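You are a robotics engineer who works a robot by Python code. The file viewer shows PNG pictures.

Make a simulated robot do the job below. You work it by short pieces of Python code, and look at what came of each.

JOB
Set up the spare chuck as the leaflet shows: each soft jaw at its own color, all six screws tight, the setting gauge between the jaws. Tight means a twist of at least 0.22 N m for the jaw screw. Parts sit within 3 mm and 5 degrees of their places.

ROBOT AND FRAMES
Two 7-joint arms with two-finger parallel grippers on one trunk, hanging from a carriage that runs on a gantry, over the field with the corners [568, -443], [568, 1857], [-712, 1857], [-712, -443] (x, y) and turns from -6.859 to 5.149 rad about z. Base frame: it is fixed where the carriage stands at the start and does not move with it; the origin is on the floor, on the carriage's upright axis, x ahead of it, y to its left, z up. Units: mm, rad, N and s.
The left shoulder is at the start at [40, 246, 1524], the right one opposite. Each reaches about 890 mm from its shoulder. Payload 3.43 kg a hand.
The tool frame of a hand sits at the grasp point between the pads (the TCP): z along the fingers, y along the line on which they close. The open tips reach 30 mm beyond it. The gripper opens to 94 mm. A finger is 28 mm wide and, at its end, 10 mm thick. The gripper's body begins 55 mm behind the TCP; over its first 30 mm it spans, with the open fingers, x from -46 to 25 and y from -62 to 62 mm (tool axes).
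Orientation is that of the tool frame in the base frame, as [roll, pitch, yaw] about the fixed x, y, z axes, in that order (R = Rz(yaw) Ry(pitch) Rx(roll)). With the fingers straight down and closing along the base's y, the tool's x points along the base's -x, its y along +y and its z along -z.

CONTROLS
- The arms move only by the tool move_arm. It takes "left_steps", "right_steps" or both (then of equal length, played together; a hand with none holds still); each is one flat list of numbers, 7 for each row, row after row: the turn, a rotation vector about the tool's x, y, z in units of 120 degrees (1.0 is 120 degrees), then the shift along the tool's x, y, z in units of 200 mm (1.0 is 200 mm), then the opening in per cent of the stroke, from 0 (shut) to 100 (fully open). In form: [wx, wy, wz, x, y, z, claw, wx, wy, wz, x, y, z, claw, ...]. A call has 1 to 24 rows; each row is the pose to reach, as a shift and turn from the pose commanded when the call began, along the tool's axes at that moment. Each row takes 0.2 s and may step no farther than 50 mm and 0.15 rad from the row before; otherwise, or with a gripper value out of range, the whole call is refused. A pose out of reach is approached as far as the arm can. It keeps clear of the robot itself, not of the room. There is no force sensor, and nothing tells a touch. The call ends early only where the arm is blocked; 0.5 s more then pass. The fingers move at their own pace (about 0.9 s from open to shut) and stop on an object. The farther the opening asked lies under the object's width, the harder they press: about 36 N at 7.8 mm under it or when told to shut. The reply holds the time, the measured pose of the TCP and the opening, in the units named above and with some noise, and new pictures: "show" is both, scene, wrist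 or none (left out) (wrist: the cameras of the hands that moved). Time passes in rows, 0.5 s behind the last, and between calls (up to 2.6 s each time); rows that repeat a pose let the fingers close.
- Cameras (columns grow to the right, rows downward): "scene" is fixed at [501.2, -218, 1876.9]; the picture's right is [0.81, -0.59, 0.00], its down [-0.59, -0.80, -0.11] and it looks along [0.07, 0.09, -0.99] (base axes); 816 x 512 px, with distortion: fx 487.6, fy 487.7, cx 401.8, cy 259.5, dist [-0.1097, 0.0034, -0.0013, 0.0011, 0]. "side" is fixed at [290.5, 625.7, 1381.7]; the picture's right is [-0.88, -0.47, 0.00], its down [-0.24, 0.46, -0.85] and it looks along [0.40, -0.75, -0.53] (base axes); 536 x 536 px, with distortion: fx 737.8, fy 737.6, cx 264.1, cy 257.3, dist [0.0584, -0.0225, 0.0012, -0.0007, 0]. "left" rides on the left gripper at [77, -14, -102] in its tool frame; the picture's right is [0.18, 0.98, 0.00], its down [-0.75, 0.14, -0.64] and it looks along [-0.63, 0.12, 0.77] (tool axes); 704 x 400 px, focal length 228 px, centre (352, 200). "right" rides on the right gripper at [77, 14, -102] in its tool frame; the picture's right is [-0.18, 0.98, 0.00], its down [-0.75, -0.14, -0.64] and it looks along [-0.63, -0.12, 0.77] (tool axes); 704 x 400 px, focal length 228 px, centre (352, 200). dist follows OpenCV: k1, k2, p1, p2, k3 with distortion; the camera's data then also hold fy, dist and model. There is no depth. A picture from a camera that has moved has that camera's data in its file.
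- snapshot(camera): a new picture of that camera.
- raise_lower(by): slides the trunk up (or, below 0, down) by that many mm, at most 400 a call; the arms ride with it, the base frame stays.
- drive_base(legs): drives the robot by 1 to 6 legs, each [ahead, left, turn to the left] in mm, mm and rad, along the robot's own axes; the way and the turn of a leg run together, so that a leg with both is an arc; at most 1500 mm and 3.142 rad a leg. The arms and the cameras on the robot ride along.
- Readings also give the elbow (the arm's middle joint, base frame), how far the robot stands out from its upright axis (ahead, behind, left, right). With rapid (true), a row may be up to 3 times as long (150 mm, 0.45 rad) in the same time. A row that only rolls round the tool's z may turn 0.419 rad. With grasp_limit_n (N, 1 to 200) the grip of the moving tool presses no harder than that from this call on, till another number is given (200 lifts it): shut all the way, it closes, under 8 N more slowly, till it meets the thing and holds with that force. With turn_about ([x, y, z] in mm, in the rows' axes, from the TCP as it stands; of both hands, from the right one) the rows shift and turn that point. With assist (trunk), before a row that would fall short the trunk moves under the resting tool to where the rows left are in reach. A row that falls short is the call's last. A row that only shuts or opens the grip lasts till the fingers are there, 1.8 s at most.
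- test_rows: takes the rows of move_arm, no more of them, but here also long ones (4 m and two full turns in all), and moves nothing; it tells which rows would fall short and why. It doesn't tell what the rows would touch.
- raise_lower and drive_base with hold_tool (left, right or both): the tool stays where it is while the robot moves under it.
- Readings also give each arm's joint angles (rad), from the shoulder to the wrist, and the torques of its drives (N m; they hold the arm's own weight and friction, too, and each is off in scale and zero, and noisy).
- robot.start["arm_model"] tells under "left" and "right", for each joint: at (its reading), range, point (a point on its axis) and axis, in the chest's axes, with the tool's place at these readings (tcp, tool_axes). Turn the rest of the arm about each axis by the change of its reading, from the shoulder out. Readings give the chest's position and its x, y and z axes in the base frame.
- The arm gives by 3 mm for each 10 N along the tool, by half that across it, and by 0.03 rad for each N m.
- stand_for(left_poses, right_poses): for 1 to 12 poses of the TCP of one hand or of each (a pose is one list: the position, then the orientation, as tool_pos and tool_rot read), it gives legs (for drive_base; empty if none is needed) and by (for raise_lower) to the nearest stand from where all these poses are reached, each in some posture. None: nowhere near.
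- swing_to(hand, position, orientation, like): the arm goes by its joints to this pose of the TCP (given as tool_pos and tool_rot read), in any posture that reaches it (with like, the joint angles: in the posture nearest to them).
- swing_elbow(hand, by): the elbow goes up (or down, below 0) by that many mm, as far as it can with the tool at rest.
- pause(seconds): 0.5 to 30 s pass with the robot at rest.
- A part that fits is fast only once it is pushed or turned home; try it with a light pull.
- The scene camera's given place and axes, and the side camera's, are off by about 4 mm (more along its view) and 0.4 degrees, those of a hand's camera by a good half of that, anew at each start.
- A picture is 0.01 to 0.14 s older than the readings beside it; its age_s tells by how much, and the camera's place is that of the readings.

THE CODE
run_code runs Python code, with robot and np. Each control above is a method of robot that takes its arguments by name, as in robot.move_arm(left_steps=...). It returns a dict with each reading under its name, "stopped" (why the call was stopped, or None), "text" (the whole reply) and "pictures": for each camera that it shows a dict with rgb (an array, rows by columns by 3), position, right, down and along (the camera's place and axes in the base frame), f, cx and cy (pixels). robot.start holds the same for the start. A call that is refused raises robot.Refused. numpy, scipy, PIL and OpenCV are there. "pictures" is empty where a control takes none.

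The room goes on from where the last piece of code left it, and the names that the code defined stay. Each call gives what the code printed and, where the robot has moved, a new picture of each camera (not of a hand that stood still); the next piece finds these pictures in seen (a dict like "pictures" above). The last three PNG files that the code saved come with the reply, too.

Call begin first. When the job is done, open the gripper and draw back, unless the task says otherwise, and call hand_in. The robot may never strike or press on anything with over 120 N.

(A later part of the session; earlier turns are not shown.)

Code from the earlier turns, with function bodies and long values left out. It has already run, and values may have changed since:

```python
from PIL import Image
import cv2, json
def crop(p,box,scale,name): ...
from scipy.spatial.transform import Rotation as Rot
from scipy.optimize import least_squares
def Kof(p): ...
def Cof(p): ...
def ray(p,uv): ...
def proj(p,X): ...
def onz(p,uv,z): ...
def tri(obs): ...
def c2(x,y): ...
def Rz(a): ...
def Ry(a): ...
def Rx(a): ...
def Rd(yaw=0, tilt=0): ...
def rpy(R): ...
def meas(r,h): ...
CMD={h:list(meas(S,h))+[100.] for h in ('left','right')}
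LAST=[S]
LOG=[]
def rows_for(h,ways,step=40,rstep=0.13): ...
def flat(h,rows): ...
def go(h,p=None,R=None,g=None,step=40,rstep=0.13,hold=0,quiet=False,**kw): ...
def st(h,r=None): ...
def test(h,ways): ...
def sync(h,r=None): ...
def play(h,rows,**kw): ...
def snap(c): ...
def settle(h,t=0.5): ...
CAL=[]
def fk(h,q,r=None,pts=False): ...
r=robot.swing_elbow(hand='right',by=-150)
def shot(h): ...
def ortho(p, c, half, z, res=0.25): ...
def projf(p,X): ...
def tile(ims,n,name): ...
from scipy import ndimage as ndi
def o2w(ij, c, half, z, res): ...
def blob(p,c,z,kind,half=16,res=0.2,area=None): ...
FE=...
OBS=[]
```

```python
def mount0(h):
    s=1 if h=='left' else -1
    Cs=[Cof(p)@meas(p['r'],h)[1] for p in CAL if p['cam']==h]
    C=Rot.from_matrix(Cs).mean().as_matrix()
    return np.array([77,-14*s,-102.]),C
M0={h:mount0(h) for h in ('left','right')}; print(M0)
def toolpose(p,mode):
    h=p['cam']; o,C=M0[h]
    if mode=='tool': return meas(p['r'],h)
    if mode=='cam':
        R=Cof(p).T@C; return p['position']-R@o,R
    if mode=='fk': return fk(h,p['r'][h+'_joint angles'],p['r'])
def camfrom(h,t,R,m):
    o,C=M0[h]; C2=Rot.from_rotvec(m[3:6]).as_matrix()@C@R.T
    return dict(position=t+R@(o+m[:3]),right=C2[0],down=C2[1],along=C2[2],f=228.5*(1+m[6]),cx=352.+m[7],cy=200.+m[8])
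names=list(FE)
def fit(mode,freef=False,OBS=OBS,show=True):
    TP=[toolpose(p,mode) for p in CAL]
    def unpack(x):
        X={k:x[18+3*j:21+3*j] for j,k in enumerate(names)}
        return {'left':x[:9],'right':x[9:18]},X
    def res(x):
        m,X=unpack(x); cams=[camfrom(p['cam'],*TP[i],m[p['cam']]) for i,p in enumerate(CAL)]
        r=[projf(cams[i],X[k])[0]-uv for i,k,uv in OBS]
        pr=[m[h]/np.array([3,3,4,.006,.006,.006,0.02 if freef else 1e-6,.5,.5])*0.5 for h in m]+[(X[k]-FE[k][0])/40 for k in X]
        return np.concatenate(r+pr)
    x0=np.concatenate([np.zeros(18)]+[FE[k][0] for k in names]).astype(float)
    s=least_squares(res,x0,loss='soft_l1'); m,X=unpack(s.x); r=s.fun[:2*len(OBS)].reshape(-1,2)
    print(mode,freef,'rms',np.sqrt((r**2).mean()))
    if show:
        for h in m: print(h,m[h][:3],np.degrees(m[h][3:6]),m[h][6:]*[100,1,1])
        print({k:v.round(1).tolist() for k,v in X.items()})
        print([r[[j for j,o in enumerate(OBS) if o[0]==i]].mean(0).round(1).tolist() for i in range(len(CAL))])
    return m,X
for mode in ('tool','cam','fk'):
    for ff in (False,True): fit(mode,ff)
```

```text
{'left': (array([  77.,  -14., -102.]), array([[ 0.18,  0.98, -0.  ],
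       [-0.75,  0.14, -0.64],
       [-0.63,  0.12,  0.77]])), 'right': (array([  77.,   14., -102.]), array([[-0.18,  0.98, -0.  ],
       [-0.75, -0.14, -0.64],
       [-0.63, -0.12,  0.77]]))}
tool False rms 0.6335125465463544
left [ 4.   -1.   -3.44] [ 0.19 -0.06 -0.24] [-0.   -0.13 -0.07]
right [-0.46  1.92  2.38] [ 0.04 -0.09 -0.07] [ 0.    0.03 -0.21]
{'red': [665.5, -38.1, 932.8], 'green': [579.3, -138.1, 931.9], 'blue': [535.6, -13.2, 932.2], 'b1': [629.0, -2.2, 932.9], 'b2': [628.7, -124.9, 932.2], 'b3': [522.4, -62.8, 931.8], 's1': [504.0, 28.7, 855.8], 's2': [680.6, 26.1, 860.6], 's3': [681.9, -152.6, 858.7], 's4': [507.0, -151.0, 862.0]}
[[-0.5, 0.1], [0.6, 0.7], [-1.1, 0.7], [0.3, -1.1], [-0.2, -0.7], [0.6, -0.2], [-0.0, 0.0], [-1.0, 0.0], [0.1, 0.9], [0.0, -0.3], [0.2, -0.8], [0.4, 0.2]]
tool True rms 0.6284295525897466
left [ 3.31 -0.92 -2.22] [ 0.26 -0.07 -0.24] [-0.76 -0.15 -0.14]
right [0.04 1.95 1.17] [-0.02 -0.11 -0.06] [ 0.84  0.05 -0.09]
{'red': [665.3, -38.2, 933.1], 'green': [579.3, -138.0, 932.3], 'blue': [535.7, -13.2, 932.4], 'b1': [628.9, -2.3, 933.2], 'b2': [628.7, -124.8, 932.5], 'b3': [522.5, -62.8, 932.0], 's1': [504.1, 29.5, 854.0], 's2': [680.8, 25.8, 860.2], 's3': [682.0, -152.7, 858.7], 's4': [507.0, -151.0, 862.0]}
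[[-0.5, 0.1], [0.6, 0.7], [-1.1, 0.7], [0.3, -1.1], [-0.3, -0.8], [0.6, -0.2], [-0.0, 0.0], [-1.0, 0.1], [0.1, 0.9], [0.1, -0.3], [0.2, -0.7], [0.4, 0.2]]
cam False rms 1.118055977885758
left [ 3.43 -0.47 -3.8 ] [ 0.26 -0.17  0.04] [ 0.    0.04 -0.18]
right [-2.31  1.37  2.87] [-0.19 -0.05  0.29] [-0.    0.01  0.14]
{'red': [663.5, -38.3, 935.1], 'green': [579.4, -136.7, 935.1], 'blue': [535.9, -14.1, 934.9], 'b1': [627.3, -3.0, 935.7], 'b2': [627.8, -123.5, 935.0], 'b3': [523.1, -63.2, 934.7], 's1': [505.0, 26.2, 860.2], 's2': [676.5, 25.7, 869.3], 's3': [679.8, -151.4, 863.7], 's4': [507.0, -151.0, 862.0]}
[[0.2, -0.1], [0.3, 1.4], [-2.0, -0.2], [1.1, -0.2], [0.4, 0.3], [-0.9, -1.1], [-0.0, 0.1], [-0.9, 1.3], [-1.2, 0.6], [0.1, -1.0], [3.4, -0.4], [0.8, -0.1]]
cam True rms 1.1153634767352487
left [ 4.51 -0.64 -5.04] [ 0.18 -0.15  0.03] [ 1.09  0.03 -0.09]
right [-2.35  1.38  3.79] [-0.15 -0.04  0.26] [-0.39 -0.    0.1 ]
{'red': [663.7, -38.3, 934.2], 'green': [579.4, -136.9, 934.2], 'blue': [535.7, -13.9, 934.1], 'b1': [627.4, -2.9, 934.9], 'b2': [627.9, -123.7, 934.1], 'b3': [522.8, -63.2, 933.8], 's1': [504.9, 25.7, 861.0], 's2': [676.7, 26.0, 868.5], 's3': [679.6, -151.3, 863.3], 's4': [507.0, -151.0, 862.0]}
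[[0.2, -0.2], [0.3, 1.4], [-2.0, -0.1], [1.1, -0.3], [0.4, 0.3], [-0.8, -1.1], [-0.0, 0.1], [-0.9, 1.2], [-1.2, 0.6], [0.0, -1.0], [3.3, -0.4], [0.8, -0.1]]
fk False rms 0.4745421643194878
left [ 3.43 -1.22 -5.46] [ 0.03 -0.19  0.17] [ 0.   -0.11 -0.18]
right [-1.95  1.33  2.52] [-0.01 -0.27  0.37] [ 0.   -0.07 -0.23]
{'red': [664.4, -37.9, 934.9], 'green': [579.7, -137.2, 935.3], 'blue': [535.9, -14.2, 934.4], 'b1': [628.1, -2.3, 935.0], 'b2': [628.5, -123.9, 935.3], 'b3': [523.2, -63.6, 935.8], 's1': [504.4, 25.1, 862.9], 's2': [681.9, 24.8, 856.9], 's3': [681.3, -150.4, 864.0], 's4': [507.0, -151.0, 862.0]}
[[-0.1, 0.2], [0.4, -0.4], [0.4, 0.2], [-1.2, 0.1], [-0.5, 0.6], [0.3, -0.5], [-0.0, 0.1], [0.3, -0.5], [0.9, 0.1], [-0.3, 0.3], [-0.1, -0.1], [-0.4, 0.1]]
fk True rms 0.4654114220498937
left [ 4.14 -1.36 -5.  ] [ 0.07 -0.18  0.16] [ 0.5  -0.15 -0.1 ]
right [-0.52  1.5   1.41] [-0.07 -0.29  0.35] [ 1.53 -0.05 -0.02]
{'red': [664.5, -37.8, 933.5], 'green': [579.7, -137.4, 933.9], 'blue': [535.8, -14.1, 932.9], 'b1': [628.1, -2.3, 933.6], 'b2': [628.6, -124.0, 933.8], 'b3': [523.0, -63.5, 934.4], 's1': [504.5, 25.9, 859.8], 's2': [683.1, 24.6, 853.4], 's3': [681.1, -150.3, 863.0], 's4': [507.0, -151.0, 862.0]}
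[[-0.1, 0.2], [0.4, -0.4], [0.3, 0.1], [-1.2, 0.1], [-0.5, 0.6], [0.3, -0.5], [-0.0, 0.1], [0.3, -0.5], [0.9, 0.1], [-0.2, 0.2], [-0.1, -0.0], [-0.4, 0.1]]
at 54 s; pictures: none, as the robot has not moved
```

```python
for p in CAL: print(p['r']['chest position'],p['r']['robot x, y, heading'],p['r']['trunk travel left (down, up)'],np.array(p['r']['chest axes']).ravel()[[1,2,5]]*1000,p['r'][p['cam']+'_joint angles'])
cy=[0,50,100,-50,-100,-150,0,0,-35,50,100,150]
for i,p in enumerate(CAL):
    p['cmd']=(np.array([595,-62,1020.]) if i<6 else np.array([620,100,1080.]) if i==6 else np.array([595,-62,1025.]),Rd(cy[i]))
def avgpose(L,w):
    w=np.array(w,float)/sum(w); return sum(a*x[0] for a,x in zip(w,L)),Rot.from_matrix([x[1] for x in L]).mean(w).as_matrix()
_tp=toolpose
def toolpose(p,mode):
    h=p['cam']
    if mode=='fk0':
        rr={'chest axes':Rz(-0.063).T.tolist(),'chest position':[127.8,-100.9,1523.6 if p['r']['chest position'][2]<1560 else 1603.6]}
        return fk(h,p['r'][h+'_joint angles'],rr)
    if mode=='cmd': return p['cmd']
    if isinstance(mode,dict): return avgpose([toolpose(p,k) for k in mode],list(mode.values()))
    return _tp(p,mode)
for mode in ('fk0','cmd',{'tool':1,'fk':1},{'tool':1,'fk0':1},{'tool':1,'fk0':1,'cam':.5},{'tool':1,'fk0':1,'cmd':1,'cam':.5}): fit(mode,False)
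```

```text
[128.5, -100.9, 1523.2] [129.3, -98.1, 0.0] [-678.0, 103.0] [-1.1  0.   0. ] [0.218, -0.115, -0.391, 1.426, -0.164, -1.672, 0.567]
[128.5, -100.9, 1523.2] [129.3, -98.1, 0.0] [-678.0, 103.0] [-1.1  0.   0. ] [0.229, -0.103, -0.492, 1.419, 0.253, -1.667, 1.119]
[128.5, -100.9, 1523.2] [129.3, -98.1, 0.0] [-678.0, 103.0] [-1.1  0.   0. ] [0.271, -0.106, -0.593, 1.37, 0.674, -1.674, 1.669]
[128.5, -100.9, 1523.0] [129.3, -98.1, 0.0] [-678.0, 103.0] [-1.1  0.   0. ] [0.25, -0.14, -0.293, 1.377, -0.611, -1.674, 0.058]
[128.5, -100.9, 1523.0] [129.3, -98.1, 0.0] [-678.0, 103.0] [-1.1  0.   0. ] [0.3, -0.159, -0.216, 1.302, -1.005, -1.67, -0.492]
[127.5, -101.7, 1524.6] [129.3, -98.1, 0.0] [-678.0, 103.0] [-1.1  0.   0. ] [0.358, -0.173, -0.178, 1.218, -1.257, -1.674, -1.133]
[127.7, -101.0, 1604.6] [129.3, -98.1, 0.0] [-758.0, 23.0] [-1.1  0.   0. ] [0.251, -0.023, -0.26, 1.363, 0.862, -1.632, -0.602]
[128.0, -101.4, 1605.0] [129.3, -98.1, 0.0] [-758.0, 23.0] [-1.1  0.   0. ] [0.974, -0.131, -1.641, 0.698, -1.105, -0.379, 2.332]
[128.0, -101.4, 1605.0] [129.3, -98.1, 0.0] [-758.0, 23.0] [-1.1  0.   0. ] [0.904, -0.124, -1.442, 0.668, -1.126, -0.546, 2.8]
[128.0, -101.4, 1605.0] [129.3, -98.1, 0.0] [-758.0, 23.0] [-1.1  0.   0. ] [1.033, -0.148, -1.799, 0.719, -1.073, -0.246, 1.566]
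[127.7, -101.2, 1603.8] [129.3, -98.1, 0.0] [-758.0, 23.0] [-1.1  0.   0. ] [1.133, -0.19, -2.07, 0.771, -0.991, -0.03, 0.883]
[127.7, -101.2, 1603.9] [129.3, -98.1, 0.0] [-758.0, 23.0] [-1.1  0.   0. ] [1.173, -0.213, -2.182, 0.796, -0.939, 0.056, 0.101]
fk0 False rms 0.3809094577202762
left [ 3.49 -1.15 -4.53] [ 0.08 -0.15  0.15] [-0.   -0.2  -0.09]
right [-1.69  1.33  2.3 ] [ 0.02 -0.27  0.3 ] [ 0.   -0.11 -0.2 ]
{'red': [664.5, -37.5, 933.4], 'green': [579.3, -137.1, 933.9], 'blue': [535.4, -14.0, 934.0], 'b1': [628.0, -1.9, 933.8], 'b2': [628.4, -123.7, 933.6], 'b3': [522.7, -63.1, 934.2], 's1': [503.9, 25.4, 862.1], 's2': [681.3, 25.3, 856.8], 's3': [681.7, -150.5, 860.9], 's4': [507.0, -151.0, 862.0]}
[[0.1, 0.3], [0.2, -0.3], [-0.3, -0.0], [-0.5, -0.3], [-0.1, -0.3], [0.3, 0.2], [-0.1, 0.1], [0.0, -0.5], [0.7, 0.2], [-0.4, 0.2], [0.3, -0.3], [-0.2, 0.2]]
cmd False rms 1.5243169484258492
left [ 3.31 -0.1  -1.73] [ 0.13 -0.11  0.34] [ 0.    0.08 -0.02]
right [-1.48  2.42  2.24] [-0.14 -0.08  0.51] [ 0.    0.04 -0.03]
{'red': [663.7, -36.7, 934.1], 'green': [579.7, -136.1, 933.9], 'blue': [535.7, -13.7, 933.9], 'b1': [627.3, -1.4, 934.0], 'b2': [628.5, -122.5, 933.6], 'b3': [522.6, -62.0, 931.1], 's1': [503.9, 24.3, 863.6], 's2': [677.1, 27.6, 869.0], 's3': [679.9, -148.4, 862.6], 's4': [507.0, -151.0, 862.0]}
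[[0.9, 0.6], [-1.5, 0.2], [-2.0, -0.5], [0.5, 1.2], [0.7, -0.4], [0.2, -1.0], [-0.1, 0.2], [-2.1, -2.7], [-2.0, -0.2], [-0.1, 0.0], [1.9, -0.0], [2.0, 3.3]]
{'tool': 1, 'fk': 1} False rms 0.377756383600935
left [ 3.72 -1.17 -4.61] [ 0.13 -0.1  -0.05] [-0.   -0.21 -0.14]
right [-1.28  1.43  2.27] [ 0.01 -0.21  0.11] [ 0.   -0.03 -0.22]
{'red': [664.9, -38.0, 934.1], 'green': [579.5, -137.6, 934.0], 'blue': [535.8, -13.7, 933.8], 'b1': [628.5, -2.3, 934.2], 'b2': [628.5, -124.4, 934.1], 'b3': [522.9, -63.2, 934.1], 's1': [504.4, 26.4, 860.7], 's2': [681.4, 25.5, 859.1], 's3': [681.5, -151.5, 861.8], 's4': [507.0, -151.0, 862.0]}
[[-0.3, 0.2], [0.6, 0.1], [-0.3, 0.5], [-0.4, -0.5], [-0.3, -0.1], [0.5, -0.3], [-0.0, 0.1], [-0.3, -0.2], [0.5, 0.5], [-0.1, -0.0], [0.1, -0.5], [0.0, 0.1]]
{'tool': 1, 'fk0': 1} False rms 0.4071186797445448
left [ 3.75 -1.05 -4.09] [ 0.14 -0.08 -0.05] [-0.   -0.2  -0.09]
right [-1.11  1.46  2.19] [ 0.02 -0.2   0.09] [ 0.   -0.06 -0.21]
{'red': [665.0, -37.8, 933.3], 'green': [579.3, -137.6, 933.1], 'blue': [535.6, -13.6, 933.4], 'b1': [628.5, -2.1, 933.5], 'b2': [628.5, -124.3, 933.2], 'b3': [522.6, -63.0, 933.2], 's1': [504.1, 26.7, 860.0], 's2': [681.0, 25.7, 859.0], 's3': [681.7, -151.6, 860.1], 's4': [507.0, -151.0, 862.0]}
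[[-0.2, 0.2], [0.4, 0.2], [-0.7, 0.4], [-0.1, -0.7], [-0.2, -0.5], [0.4, 0.0], [-0.1, 0.1], [-0.5, -0.2], [0.4, 0.6], [-0.2, -0.1], [0.3, -0.5], [0.1, 0.2]]
{'tool': 1, 'fk0': 1, 'cam': 0.5} False rms 0.44743393885720506
left [ 3.66 -0.88 -3.86] [ 0.16 -0.09 -0.04] [-0.   -0.13 -0.09]
right [-1.29  1.62  2.65] [ 0.02 -0.14  0.13] [ 0.   -0.03 -0.15]
{'red': [664.6, -37.9, 933.5], 'green': [579.3, -137.4, 933.3], 'blue': [535.7, -13.7, 933.5], 'b1': [628.3, -2.3, 933.9], 'b2': [628.3, -124.2, 933.4], 'b3': [522.7, -63.0, 933.4], 's1': [504.3, 26.7, 859.5], 's2': [680.2, 25.6, 860.7], 's3': [681.3, -151.5, 860.7], 's4': [507.0, -151.0, 862.0]}
[[-0.1, 0.2], [0.4, 0.4], [-0.9, 0.2], [0.1, -0.6], [-0.0, -0.4], [0.2, -0.2], [-0.1, 0.1], [-0.6, 0.1], [0.0, 0.6], [-0.2, -0.3], [0.8, -0.5], [0.2, 0.1]]
{'tool': 1, 'fk0': 1, 'cmd': 1, 'cam': 0.5} False rms 0.610668846921698
left [ 3.4  -0.56 -2.02] [ 0.14 -0.08  0.08] [-0.   -0.07 -0.05]
right [-1.54  1.53  3.84] [-0.05 -0.16  0.21] [ 0.   -0.06 -0.14]
{'red': [664.4, -37.6, 932.6], 'green': [579.5, -136.9, 932.5], 'blue': [535.9, -13.7, 932.7], 'b1': [628.0, -2.1, 932.8], 'b2': [628.5, -123.6, 932.4], 'b3': [522.9, -62.8, 932.1], 's1': [504.4, 25.8, 860.0], 's2': [679.5, 26.1, 861.7], 's3': [680.8, -150.5, 860.3], 's4': [507.0, -151.0, 862.0]}
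[[0.2, 0.4], [-0.2, 0.4], [-1.4, -0.0], [0.3, -0.0], [0.3, -0.4], [0.3, -0.5], [-0.1, 0.1], [-0.9, -0.7], [-0.4, 0.4], [-0.1, -0.2], [1.1, -0.5], [0.7, 0.9]]
at 54 s; pictures: none, as the robot has not moved
```

```python
go('right',[595,-62,1080],Rd(60),rstep=0.14,quiet=True)
go('right',[560,-300,1150],Rd(20),rstep=0.14)
go('left',[560,200,1150],Rd(0),rstep=0.14)
r=robot.drive_base(legs=[[95,-10,0]]); LAST[0]=r
r=robot.raise_lower(by=-75); LAST[0]=r; r=settle('left',1.0); print(r['text']); sync('left'); sync('right')
```

```text
right t 58.9 pos [ 559.6 -302.9 1153.1] err [-0.4 -2.9  3.1] rerr(deg) [-0.16  0.    0.14] w 93.9 q [ 1.21  0.69 -1.67  1.72 -1.29 -0.32  2.21]
STOPPED None
t: 59.6
left_tool_pos: [584.3, 254.3, 1132.5]
left_tool_rot: [-3.14, 0.002, -3.141]
left_gripper_width: 93.8
left_joint angles: [0.141, 0.188, -0.033, 1.621, 0.81, -1.838, -0.785]
left_joint torques: [13.13, 5.38, 1.86, 8.69, -0.28, -0.28, -0.1]
left_elbow: [245.6, 208.4, 1279.1]
left hand out of reach, approached as far as the arm can: row 2 (row 2: the arm would meet the robot's body; short by 25.0 mm and 0.0 rad)
right_tool_pos: [559.8, -302.8, 1153.0]
right_tool_rot: [-3.137, -0.003, -2.789]
right_gripper_width: 93.9
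right_joint angles: [1.213, 0.691, -1.669, 1.719, -1.288, -0.321, 2.215]
right_joint torques: [20.97, 1.15, 8.43, 4.0, -0.26, 0.24, -0.04]
right_elbow: [430.2, -539.6, 1503.1]
left joints allow a turn about the tool's z of: [3.665, 0.0]
trunk travel left (down, up): [-758.0, 23.0]
robot x, y, heading: [129.3, -98.0, 0.0]
stands out: [517.0, 94.0, 418.0, 510.0]
chest position: [127.4, -102.0, 1604.6]
chest axes: [[1.0, -0.0011, 0.0001], [0.0011, 1.0, 0.0001], [-0.0001, -0.0001, 1.0]]
Traceback (most recent call last):
  File "code15", line 4, in <module>
    go('left',[560,200,1150],Rd(0),rstep=0.14)
    ~~^^^^^^^^^^^^^^^^^^^^^^^^^^^^^^^^^^^^^^^^
  File "code3", line 42, in go
    r=play(h,rows,**kw)
  File "code4", line 13, in play
    sync(h,r); raise RuntimeError('move stopped')
               ^^^^^^^^^^^^^^^^^^^^^^^^^^^^^^^^^^
RuntimeError: move stopped
at 60 s; pictures: scene, right, left, side
```

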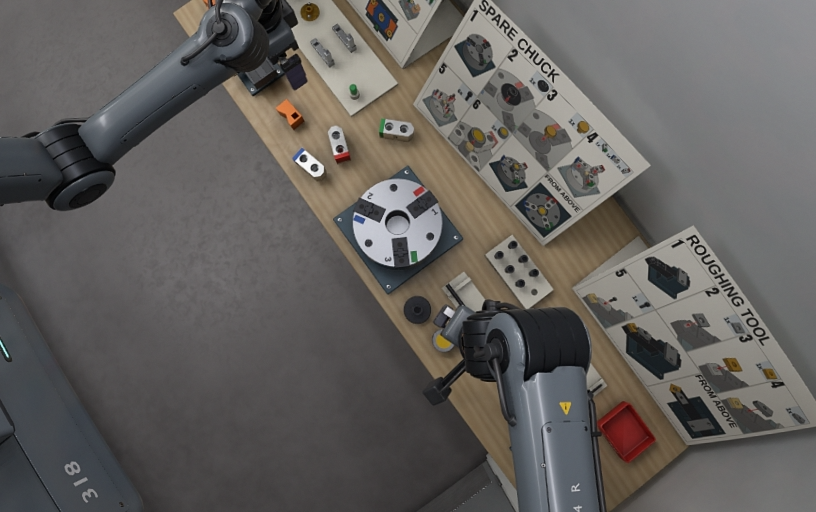

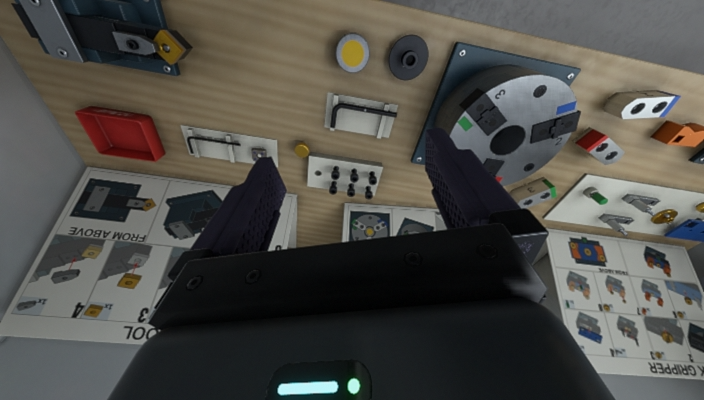

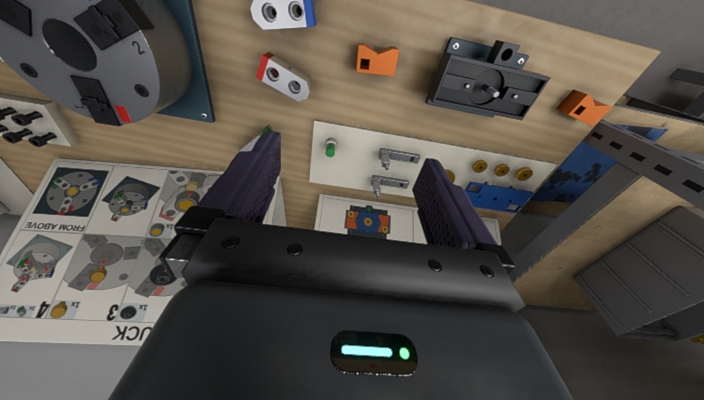

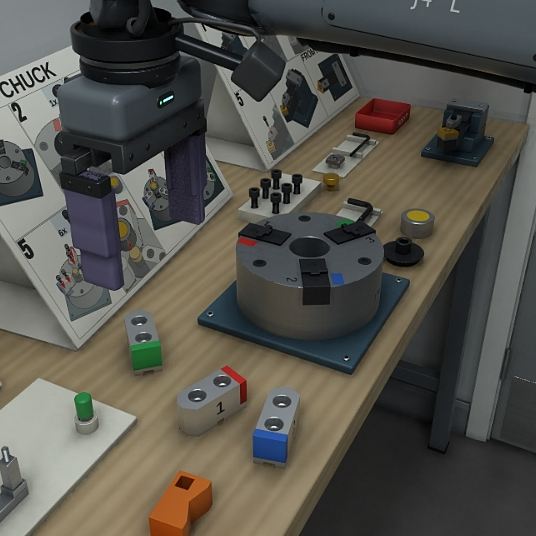

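```python
r=robot.drive_base(legs=[[90,-10,0]]); LAST[0]=r
r=robot.raise_lower(by=-65); LAST[0]=r; r=settle('left',1.0); print(r['text']); sync('left'); sync('right')
CH=[r]
```

```text
t: 63.2
left_tool_pos: [674.9, 244.8, 1068.9]
left_tool_rot: [-3.138, 0.0, 3.14]
left_gripper_width: 93.8
left_joint angles: [0.141, 0.188, -0.031, 1.621, 0.808, -1.841, -0.785]
left_joint torques: [13.24, 6.28, 1.78, 8.68, -0.19, -0.16, -0.02]
left_elbow: [337.9, 198.4, 1215.5]
right_tool_pos: [651.9, -312.6, 1087.8]
right_tool_rot: [-3.137, -0.003, -2.79]
right_gripper_width: 93.9
right_joint angles: [1.21, 0.689, -1.667, 1.716, -1.288, -0.323, 2.213]
right_joint torques: [20.95, 1.49, 8.4, 3.89, -0.25, 0.28, -0.05]
right_elbow: [520.9, -546.3, 1441.7]
trunk travel left (down, up): [-693.0, 88.0]
robot x, y, heading: [220.2, -110.6, -0.004]
stands out: [517.0, 94.0, 418.0, 510.0]
chest position: [219.8, -109.5, 1540.1]
chest axes: [[1.0, -0.0022, 0.0], [0.0022, 1.0, 0.0], [0.0, 0.0, 1.0]]
at 63 s; pictures: scene, right, left, side
```

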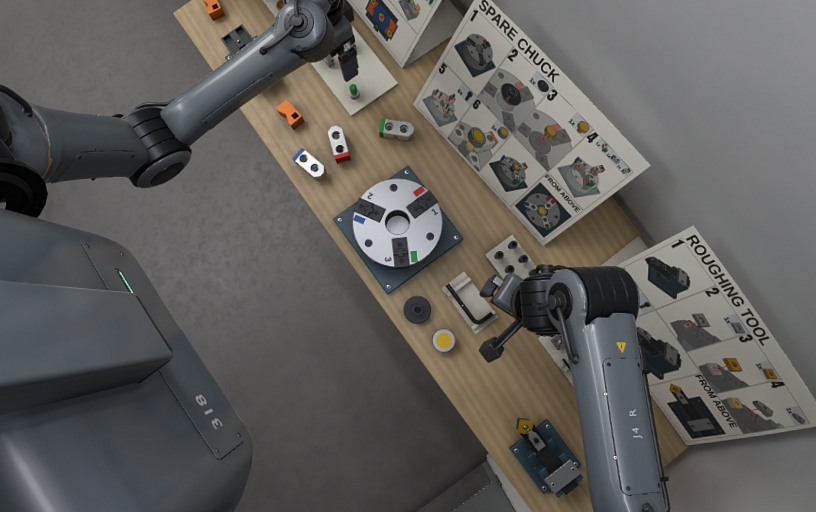

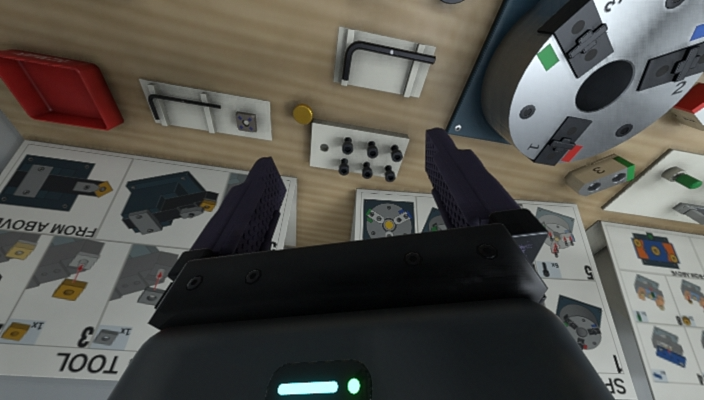

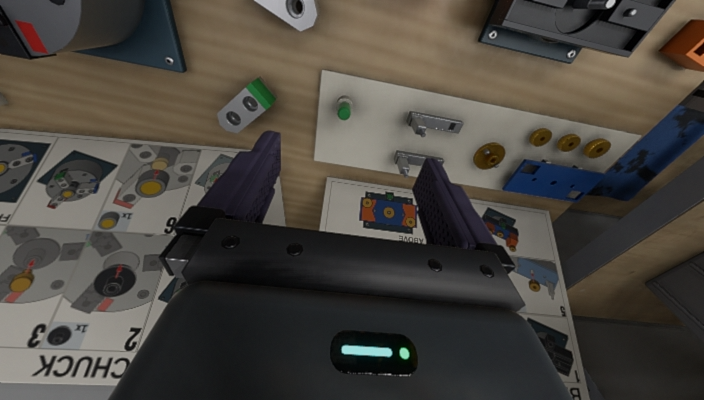

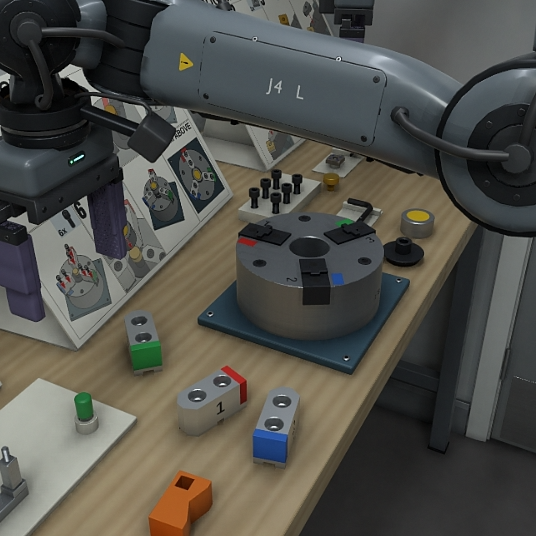

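```python
SV=[]
def view(h,p,R,**kw):
    go(h,p,R,quiet=True,**kw); s=shot(h); s['cmd']=(CMD[h][0].copy(),CMD[h][1].copy()); SV.append(s); CH.append(LAST[0]); st(h); return s
test('right',[([720,-290,970],Rd(0)),([640,-290,960],Rd(0)),([560,-270,950],Rd(0)),([500,-270,930],Rd(0,30)),([640,-320,940],Rd(0,30)),([640,-300,980],Rd(90))])
view('right',[720,-290,970],Rd(0))
view('right',[640,-290,955],Rd(0))
view('right',[560,-275,945],Rd(0))
view('right',[640,-300,975],Rd(90))
tile([s['rgb'][:260] for s in SV],2,'a.png')
```

```text
every row is in reach
right t 65.1 pos [ 719.7 -291.4  969.8] err [-0.3 -1.4 -0.2] rerr(deg) [ 0.03  0.23 -0.26] w 93.9 q [ 1.04  0.4  -1.66  1.08 -1.07 -0.28  2.2 ]
right t 66.7 pos [ 638.1 -290.5  956.8] err [-1.9 -0.5  1.8] rerr(deg) [ 0.03  0.23 -0.26] w 93.9 q [ 0.96  0.54 -1.68  1.4  -1.04 -0.43  2.34]
right t 68.2 pos [ 558.4 -273.3  944.9] err [-1.6  1.7 -0.1] rerr(deg) [ 0.03  0.23 -0.26] w 93.9 q [ 0.87  0.59 -1.72  1.6  -1.   -0.57  2.45]
right t 71.7 pos [ 639.7 -300.5  973.9] err [-0.3 -0.5 -1.1] rerr(deg) [ 0.11  0.15 -0.24] w 93.9 q [ 1.21  0.52 -2.04  1.49 -0.9  -0.26  0.95]
at 72 s; pictures: scene, right, side, a.png
```

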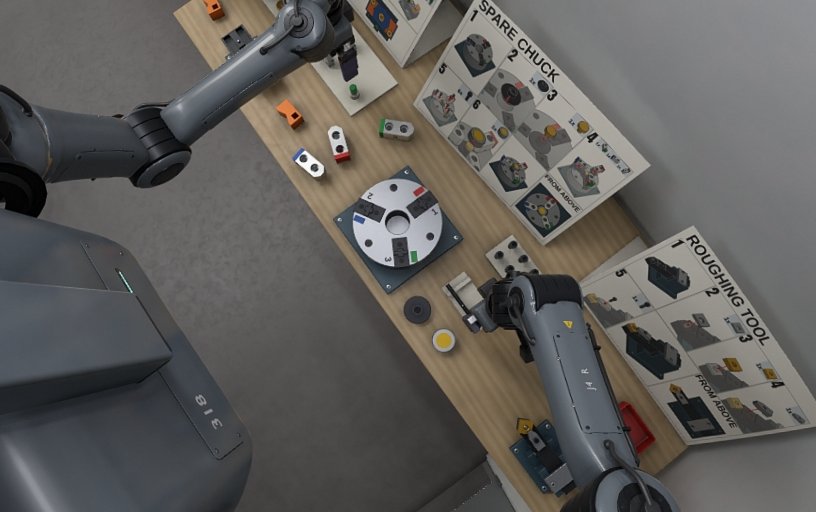

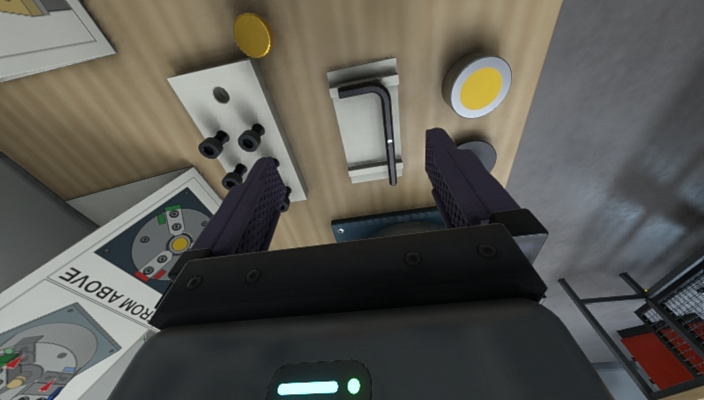

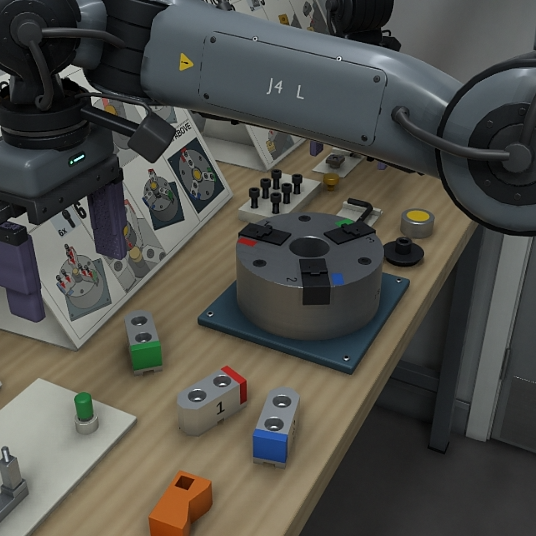

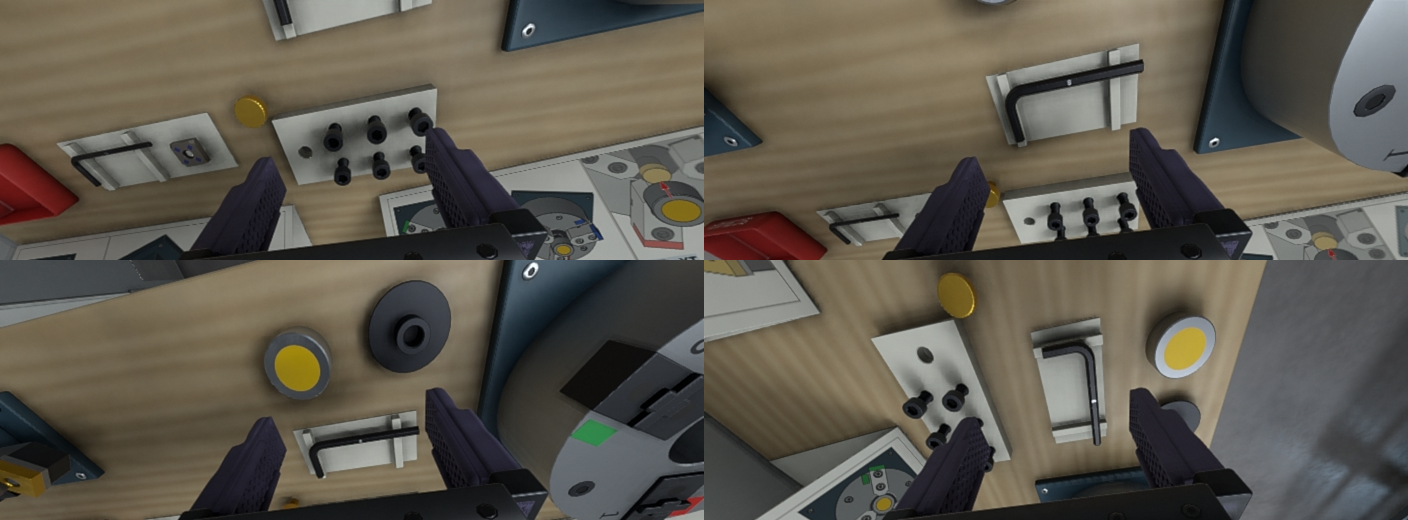

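```python
go('right',[600,-300,985],Rd(0),quiet=True)
view('right',[515,-272,935],Rd(0,35))
view('right',[690,-330,945],Rd(0,35))
go('right',[600,-280,1020],Rd(20,20),quiet=True)
view('right',[595,-90,1010],Rd(60,25))
view('right',[600,-62,1025],Rd(0,0))
view('right',[580,-62,1025],Rd(0,-20))
view('right',[620,-62,1060],Rd(0,0))
view('right',[595,-62,1000],Rd(120,0))
go('right',[595,-62,1040],Rd(40),quiet=True)
go('right',[560,-300,1040],Rd(0))
tile([s['rgb'][:260] for s in SV[4:]],2,'a.png')
```

```text
right t 76.6 pos [ 515.4 -272.3  936.1] err [ 0.4 -0.3  1.1] rerr(deg) [-0.17  0.11 -0.03] w 93.9 q [ 0.96  0.51 -2.48  1.8   0.41 -1.18  1.96]
right t 78.5 pos [ 689.7 -330.9  946.2] err [-0.3 -0.9  1.2] rerr(deg) [-0.17  0.05 -0.21] w 93.9 q [ 0.92  0.7  -1.96  1.54 -0.07 -0.79  1.91]
right t 82.0 pos [ 594.7  -90.3 1011. ] err [-0.3 -0.3  1. ] rerr(deg) [-0.1   0.09 -0.02] w 93.9 q [ 1.09  0.37 -1.95  1.7  -0.56 -0.56  1.54]
right t 84.7 pos [ 598.1  -62.1 1024.7] err [-1.9 -0.1 -0.3] rerr(deg) [-0.09  0.   -0.15] w 93.9 q [ 0.97  0.03 -1.58  1.28 -1.36 -0.56  2.76]
right t 86.2 pos [ 580.   -62.2 1024.1] err [ 0.  -0.2 -0.9] rerr(deg) [ 0.03  0.05 -0.1 ] w 93.9 q [ 1.05 -0.08 -1.67  1.   -1.41 -0.1   2.65]
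right t 87.8 pos [ 618.9  -62.  1058.8] err [-1.1  0.  -1.2] rerr(deg) [-0.03  0.17  0.03] w 93.9 q [ 1.16  0.02 -1.73  1.33 -1.31 -0.36  2.87]
right t 92.1 pos [593.2 -61.4 999.6] err [-1.8  0.6 -0.4] rerr(deg) [-0.22  0.04 -0.05] w 93.9 q [ 1.29 -0.11 -2.15  1.32 -0.98 -0.15  0.95]
right t 96.5 pos [ 561.7 -297.4 1040.2] err [1.7 2.6 0.2] rerr(deg) [ 0.03 -0.11 -0.15] w 93.9 q [ 1.09  0.73 -1.76  1.9  -1.18 -0.5   2.67]
at 96 s; pictures: scene, right, side, a.png
```

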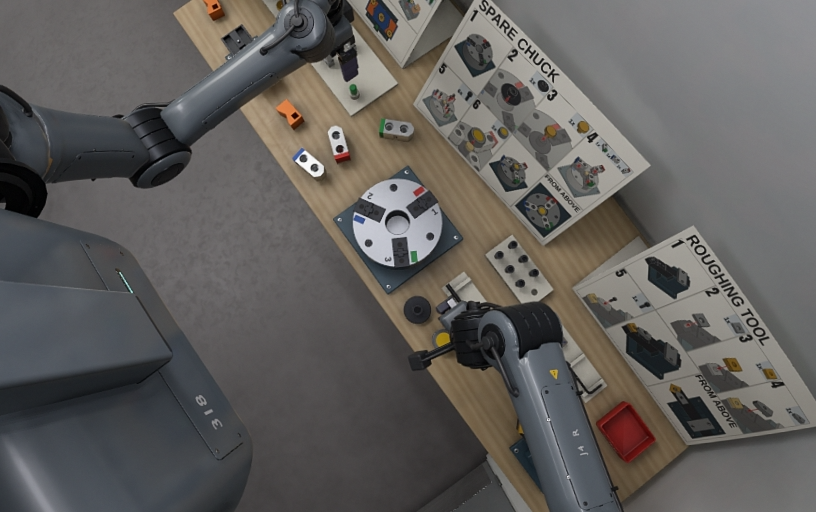

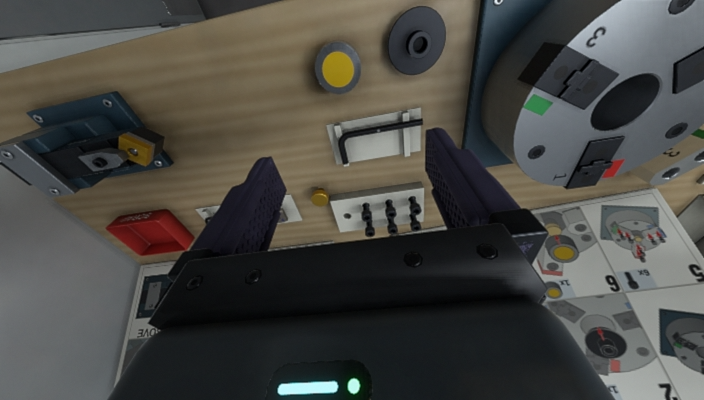

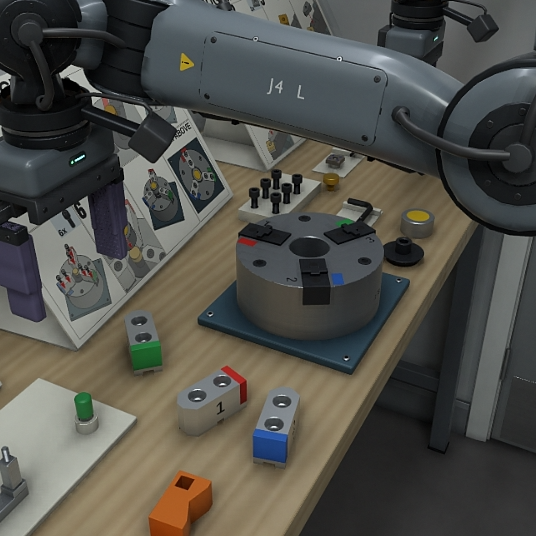

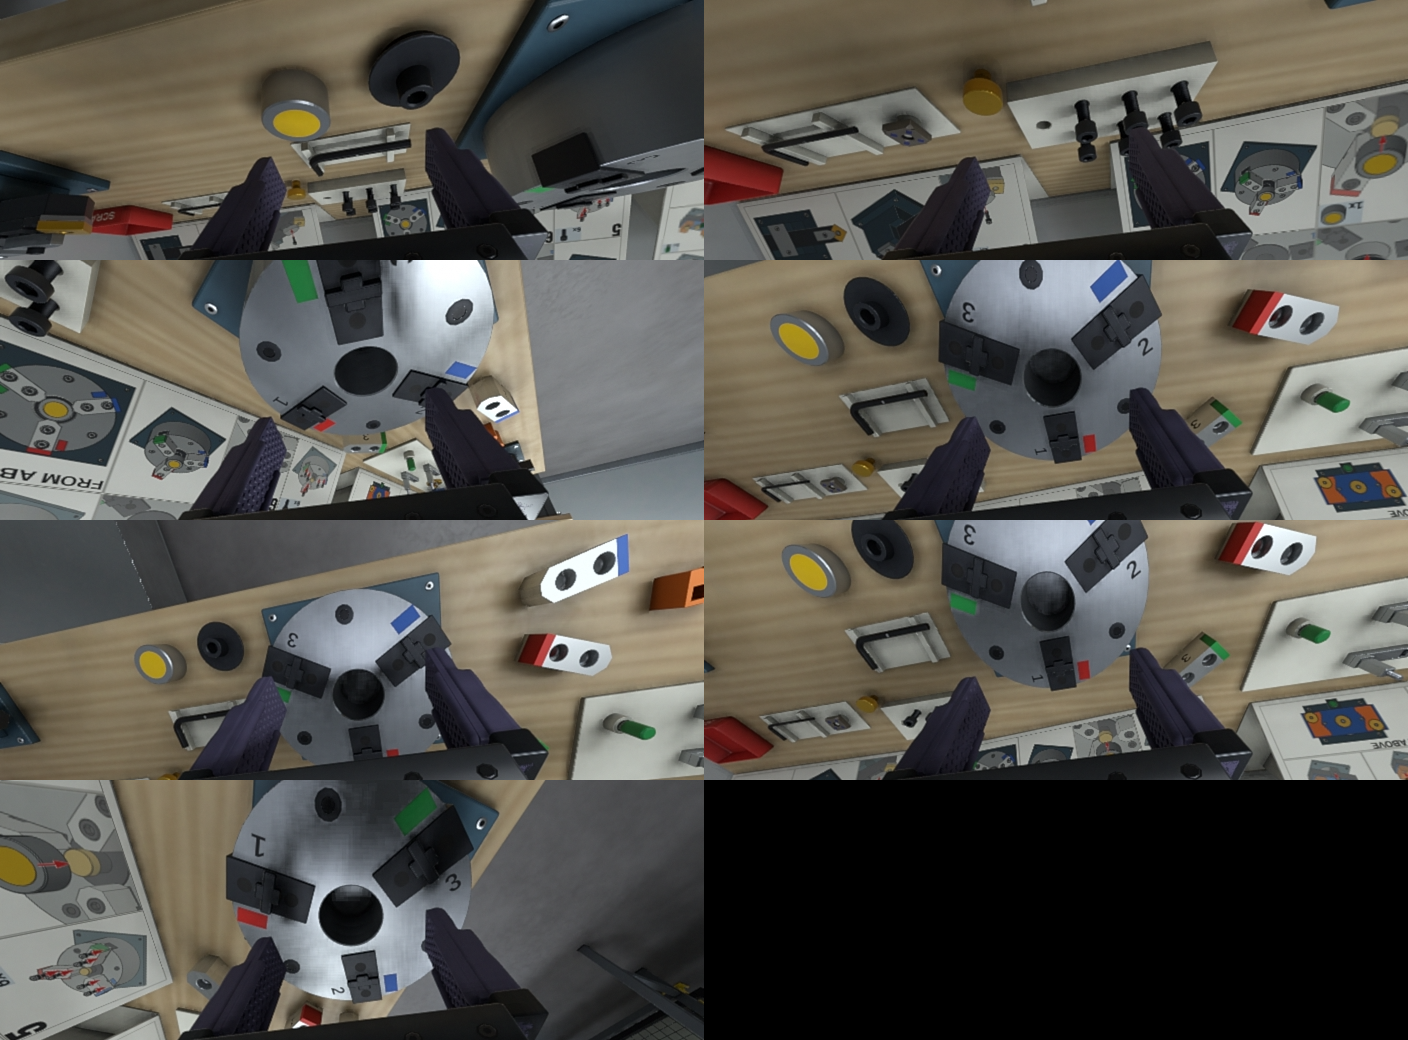

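```python
n0=len(SV)
view('left',[690,130,990],Rd(0))
view('left',[560,150,965],Rd(0))
view('left',[540,150,950],Rd(0,30))
view('left',[600,130,985],Rd(-70))
go('left',[600,80,1020],Rd(-50,10),quiet=True)
view('left',[590,-30,1005],Rd(-50,25))
view('left',[600,-62,1010],Rd(0,0))
view('left',[595,-62,1005],Rd(0,-12))
view('left',[595,-62,1000],Rd(-120,0))
go('left',[595,-30,1020],Rd(-60),quiet=True)
go('left',[600,220,1020],Rd(-30))
tile([s['rgb'][:260] for s in SV[n0:]],2,'a.png')
```

```text
left t 98.3 pos [688.6 130.1 987.8] err [-1.4  0.1 -2.2] rerr(deg) [-0.21  0.   -0.09] w 93.8 q [ 0.17 -0.03 -0.13  1.39  0.81 -1.56 -0.68]
left t 100.0 pos [559.1 150.  964.8] err [-0.9  0.  -0.2] rerr(deg) [-0.15  0.   -0.09] w 93.8 q [-0.2  -0.04 -0.08  1.73  0.81 -1.5  -0.74]
left t 103.2 pos [540.1 151.5 948.2] err [ 0.1  1.5 -1.8] rerr(deg) [-0.23  0.21  0.02] w 93.8 q [-0.55 -0.14  0.16  1.87 -0.1  -0.8  -0.13]
left t 106.4 pos [599.3 128.9 983.7] err [-0.7 -1.1 -1.3] rerr(deg) [ 0.1  -0.12 -0.11] w 93.8 q [-0.1  -0.03  0.16  1.68 -0.82 -1.58 -0.56]
left t 109.6 pos [ 590.5  -31.7 1005.2] err [ 0.5 -1.7  0.2] rerr(deg) [ 0.07 -0.05  0.27] w 93.8 q [-0.29 -0.1  -0.1   1.84 -0.55 -1.2  -0.27]
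left t 112.3 pos [ 600.5  -62.1 1008.9] err [ 0.5 -0.1 -1.1] rerr(deg) [-0.26 -0.17 -0.09] w 93.8 q [ 0.01  0.01 -0.57  1.65  0.19 -1.65  0.38]
left t 113.8 pos [ 596.1  -62.4 1003.4] err [ 1.1 -0.4 -1.6] rerr(deg) [-0.03  0.15 -0.08] w 93.8 q [ 0.06 -0.09 -0.46  1.52  0.17 -1.8   0.3 ]
STOPPED None
t: 116.2
left_tool_pos: [594.6, -61.9, 1002.6]
left_tool_rot: [-3.085, -0.144, 2.392]
left_gripper_width: 93.8
left_joint angles: [0.056, -0.154, -0.274, 1.492, -0.696, -1.794, 0.246]
left_joint torques: [11.03, -5.35, -0.72, 8.75, -0.18, -0.32, 0.02]
left_elbow: [309.2, 71.9, 1210.7]
left hand out of reach, approached as far as the arm can: row 7 (row 7: the arm would meet the robot's body; short by 1.0 mm and 0.122 rad)
right_tool_pos: [561.3, -298.4, 1039.9]
right_tool_rot: [-3.14, -0.001, -3.14]
right_gripper_width: 93.9
right_joint angles: [1.091, 0.73, -1.761, 1.899, -1.182, -0.499, 2.674]
right_joint torques: [17.85, 1.79, 7.49, 5.53, -0.25, 0.31, -0.04]
right_elbow: [497.3, -558.6, 1406.8]
left joints allow a turn about the tool's z of: [0.0, -4.189]
trunk travel left (down, up): [-693.0, 88.0]
robot x, y, heading: [220.2, -110.6, -0.004]
stands out: [462.0, 94.0, 312.0, 521.0]
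chest position: [219.0, -110.4, 1540.8]
chest axes: [[1.0, -0.0022, 0.0001], [0.0022, 1.0, 0.0], [-0.0001, 0.0, 1.0]]
Traceback (most recent call last):
  File "code19", line 11, in <module>
    view('left',[595,-62,1000],Rd(-120,0))
    ~~~~^^^^^^^^^^^^^^^^^^^^^^^^^^^^^^^^^^
  File "code17", line 4, in view
    go(h,p,R,quiet=True,**kw); s=shot(h); s['cmd']=(CMD[h][0].copy(),CMD[h][1].copy()); SV.append(s); CH.append(LAST[0]); st(h); return s
    ~~^^^^^^^^^^^^^^^^^^^^^^^
  File "code3", line 42, in go
    r=play(h,rows,**kw)
  File "code4", line 13, in play
    sync(h,r); raise RuntimeError('move stopped')
               ^^^^^^^^^^^^^^^^^^^^^^^^^^^^^^^^^^
RuntimeError: move stopped
at 116 s; pictures: scene, left, side
```

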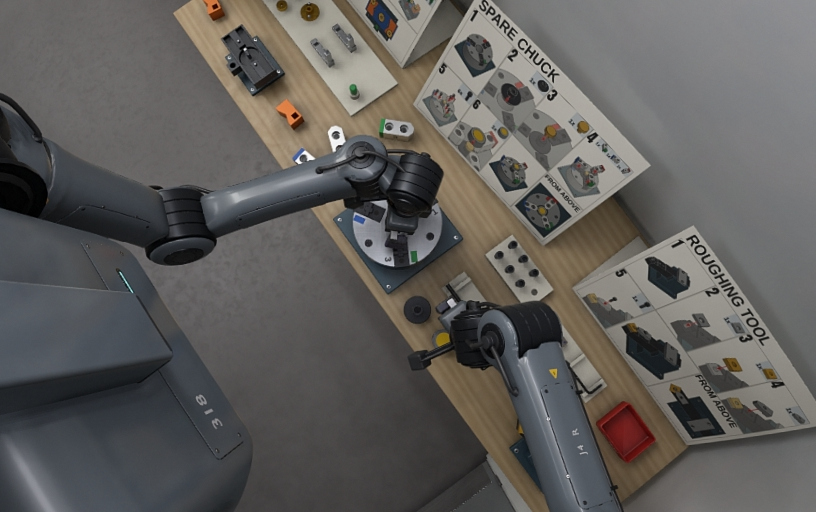

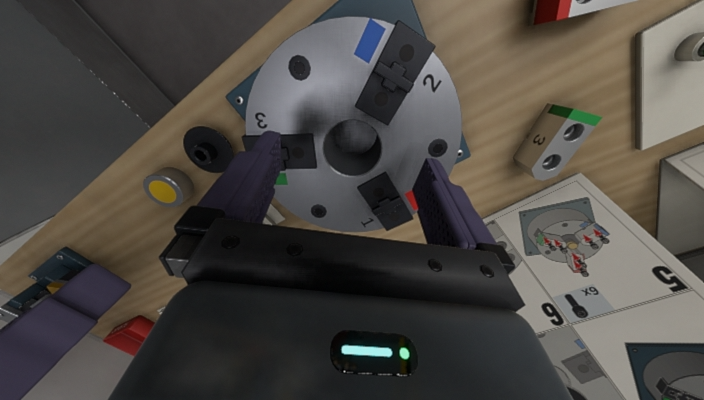

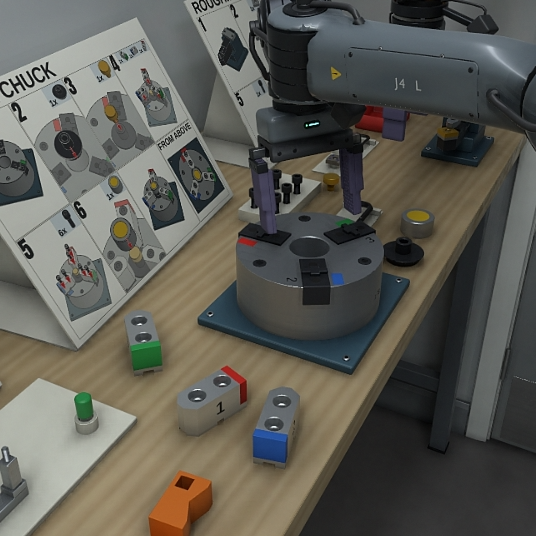

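```python
go('left',[595,-62,1003],Rd(-40),quiet=True)
view('left',[595,-62,1000],Rd(-120,0))
go('left',[595,-30,1010],Rd(-60),quiet=True)
go('left',[620,230,1020],Rd(-30))
tile([s['rgb'][:260] for s in SV[n0:]],2,'a.png')
cp=np.array([l[3]['chest position'] for l in LOG if l[3]['t']>63.3]); print(len(cp),cp.mean(0),cp.std(0))
print(np.array([np.array(l[3]['chest axes']).ravel()[[1,2,5]] for l in LOG if l[3]['t']>63.3]).mean(0)*1000)
cp0=np.array([l[3]['chest position'] for l in LOG if 7<l[3]['t']<60]); cp0[:,2]-=80*(cp0[:,2]>1560); print(len(cp0),cp0.mean(0),cp0.std(0))
```

```text
left t 120.3 pos [596.1 -62.4 999.9] err [ 1.1 -0.4 -0.1] rerr(deg) [ 0.13 -0.12  0.22] w 93.8 q [ 0.09 -0.1  -0.26  1.49 -1.25 -1.66 -0.57]
left t 124.5 pos [ 618.1  229.7 1018.5] err [-1.9 -0.3 -1.5] rerr(deg) [-0.2  -0.28 -0.11] w 93.8 q [ 0.01 -0.1   0.49  1.71 -0.73 -1.7  -0.29]
28 [ 219.41 -110.34 1540.13] [0.59 0.41 0.75]
[-2.2   0.02  0.01]
28 [ 127.93 -101.18 1524.03] [0.53 0.42 0.87]
at 125 s; pictures: scene, left, side, a.png
```

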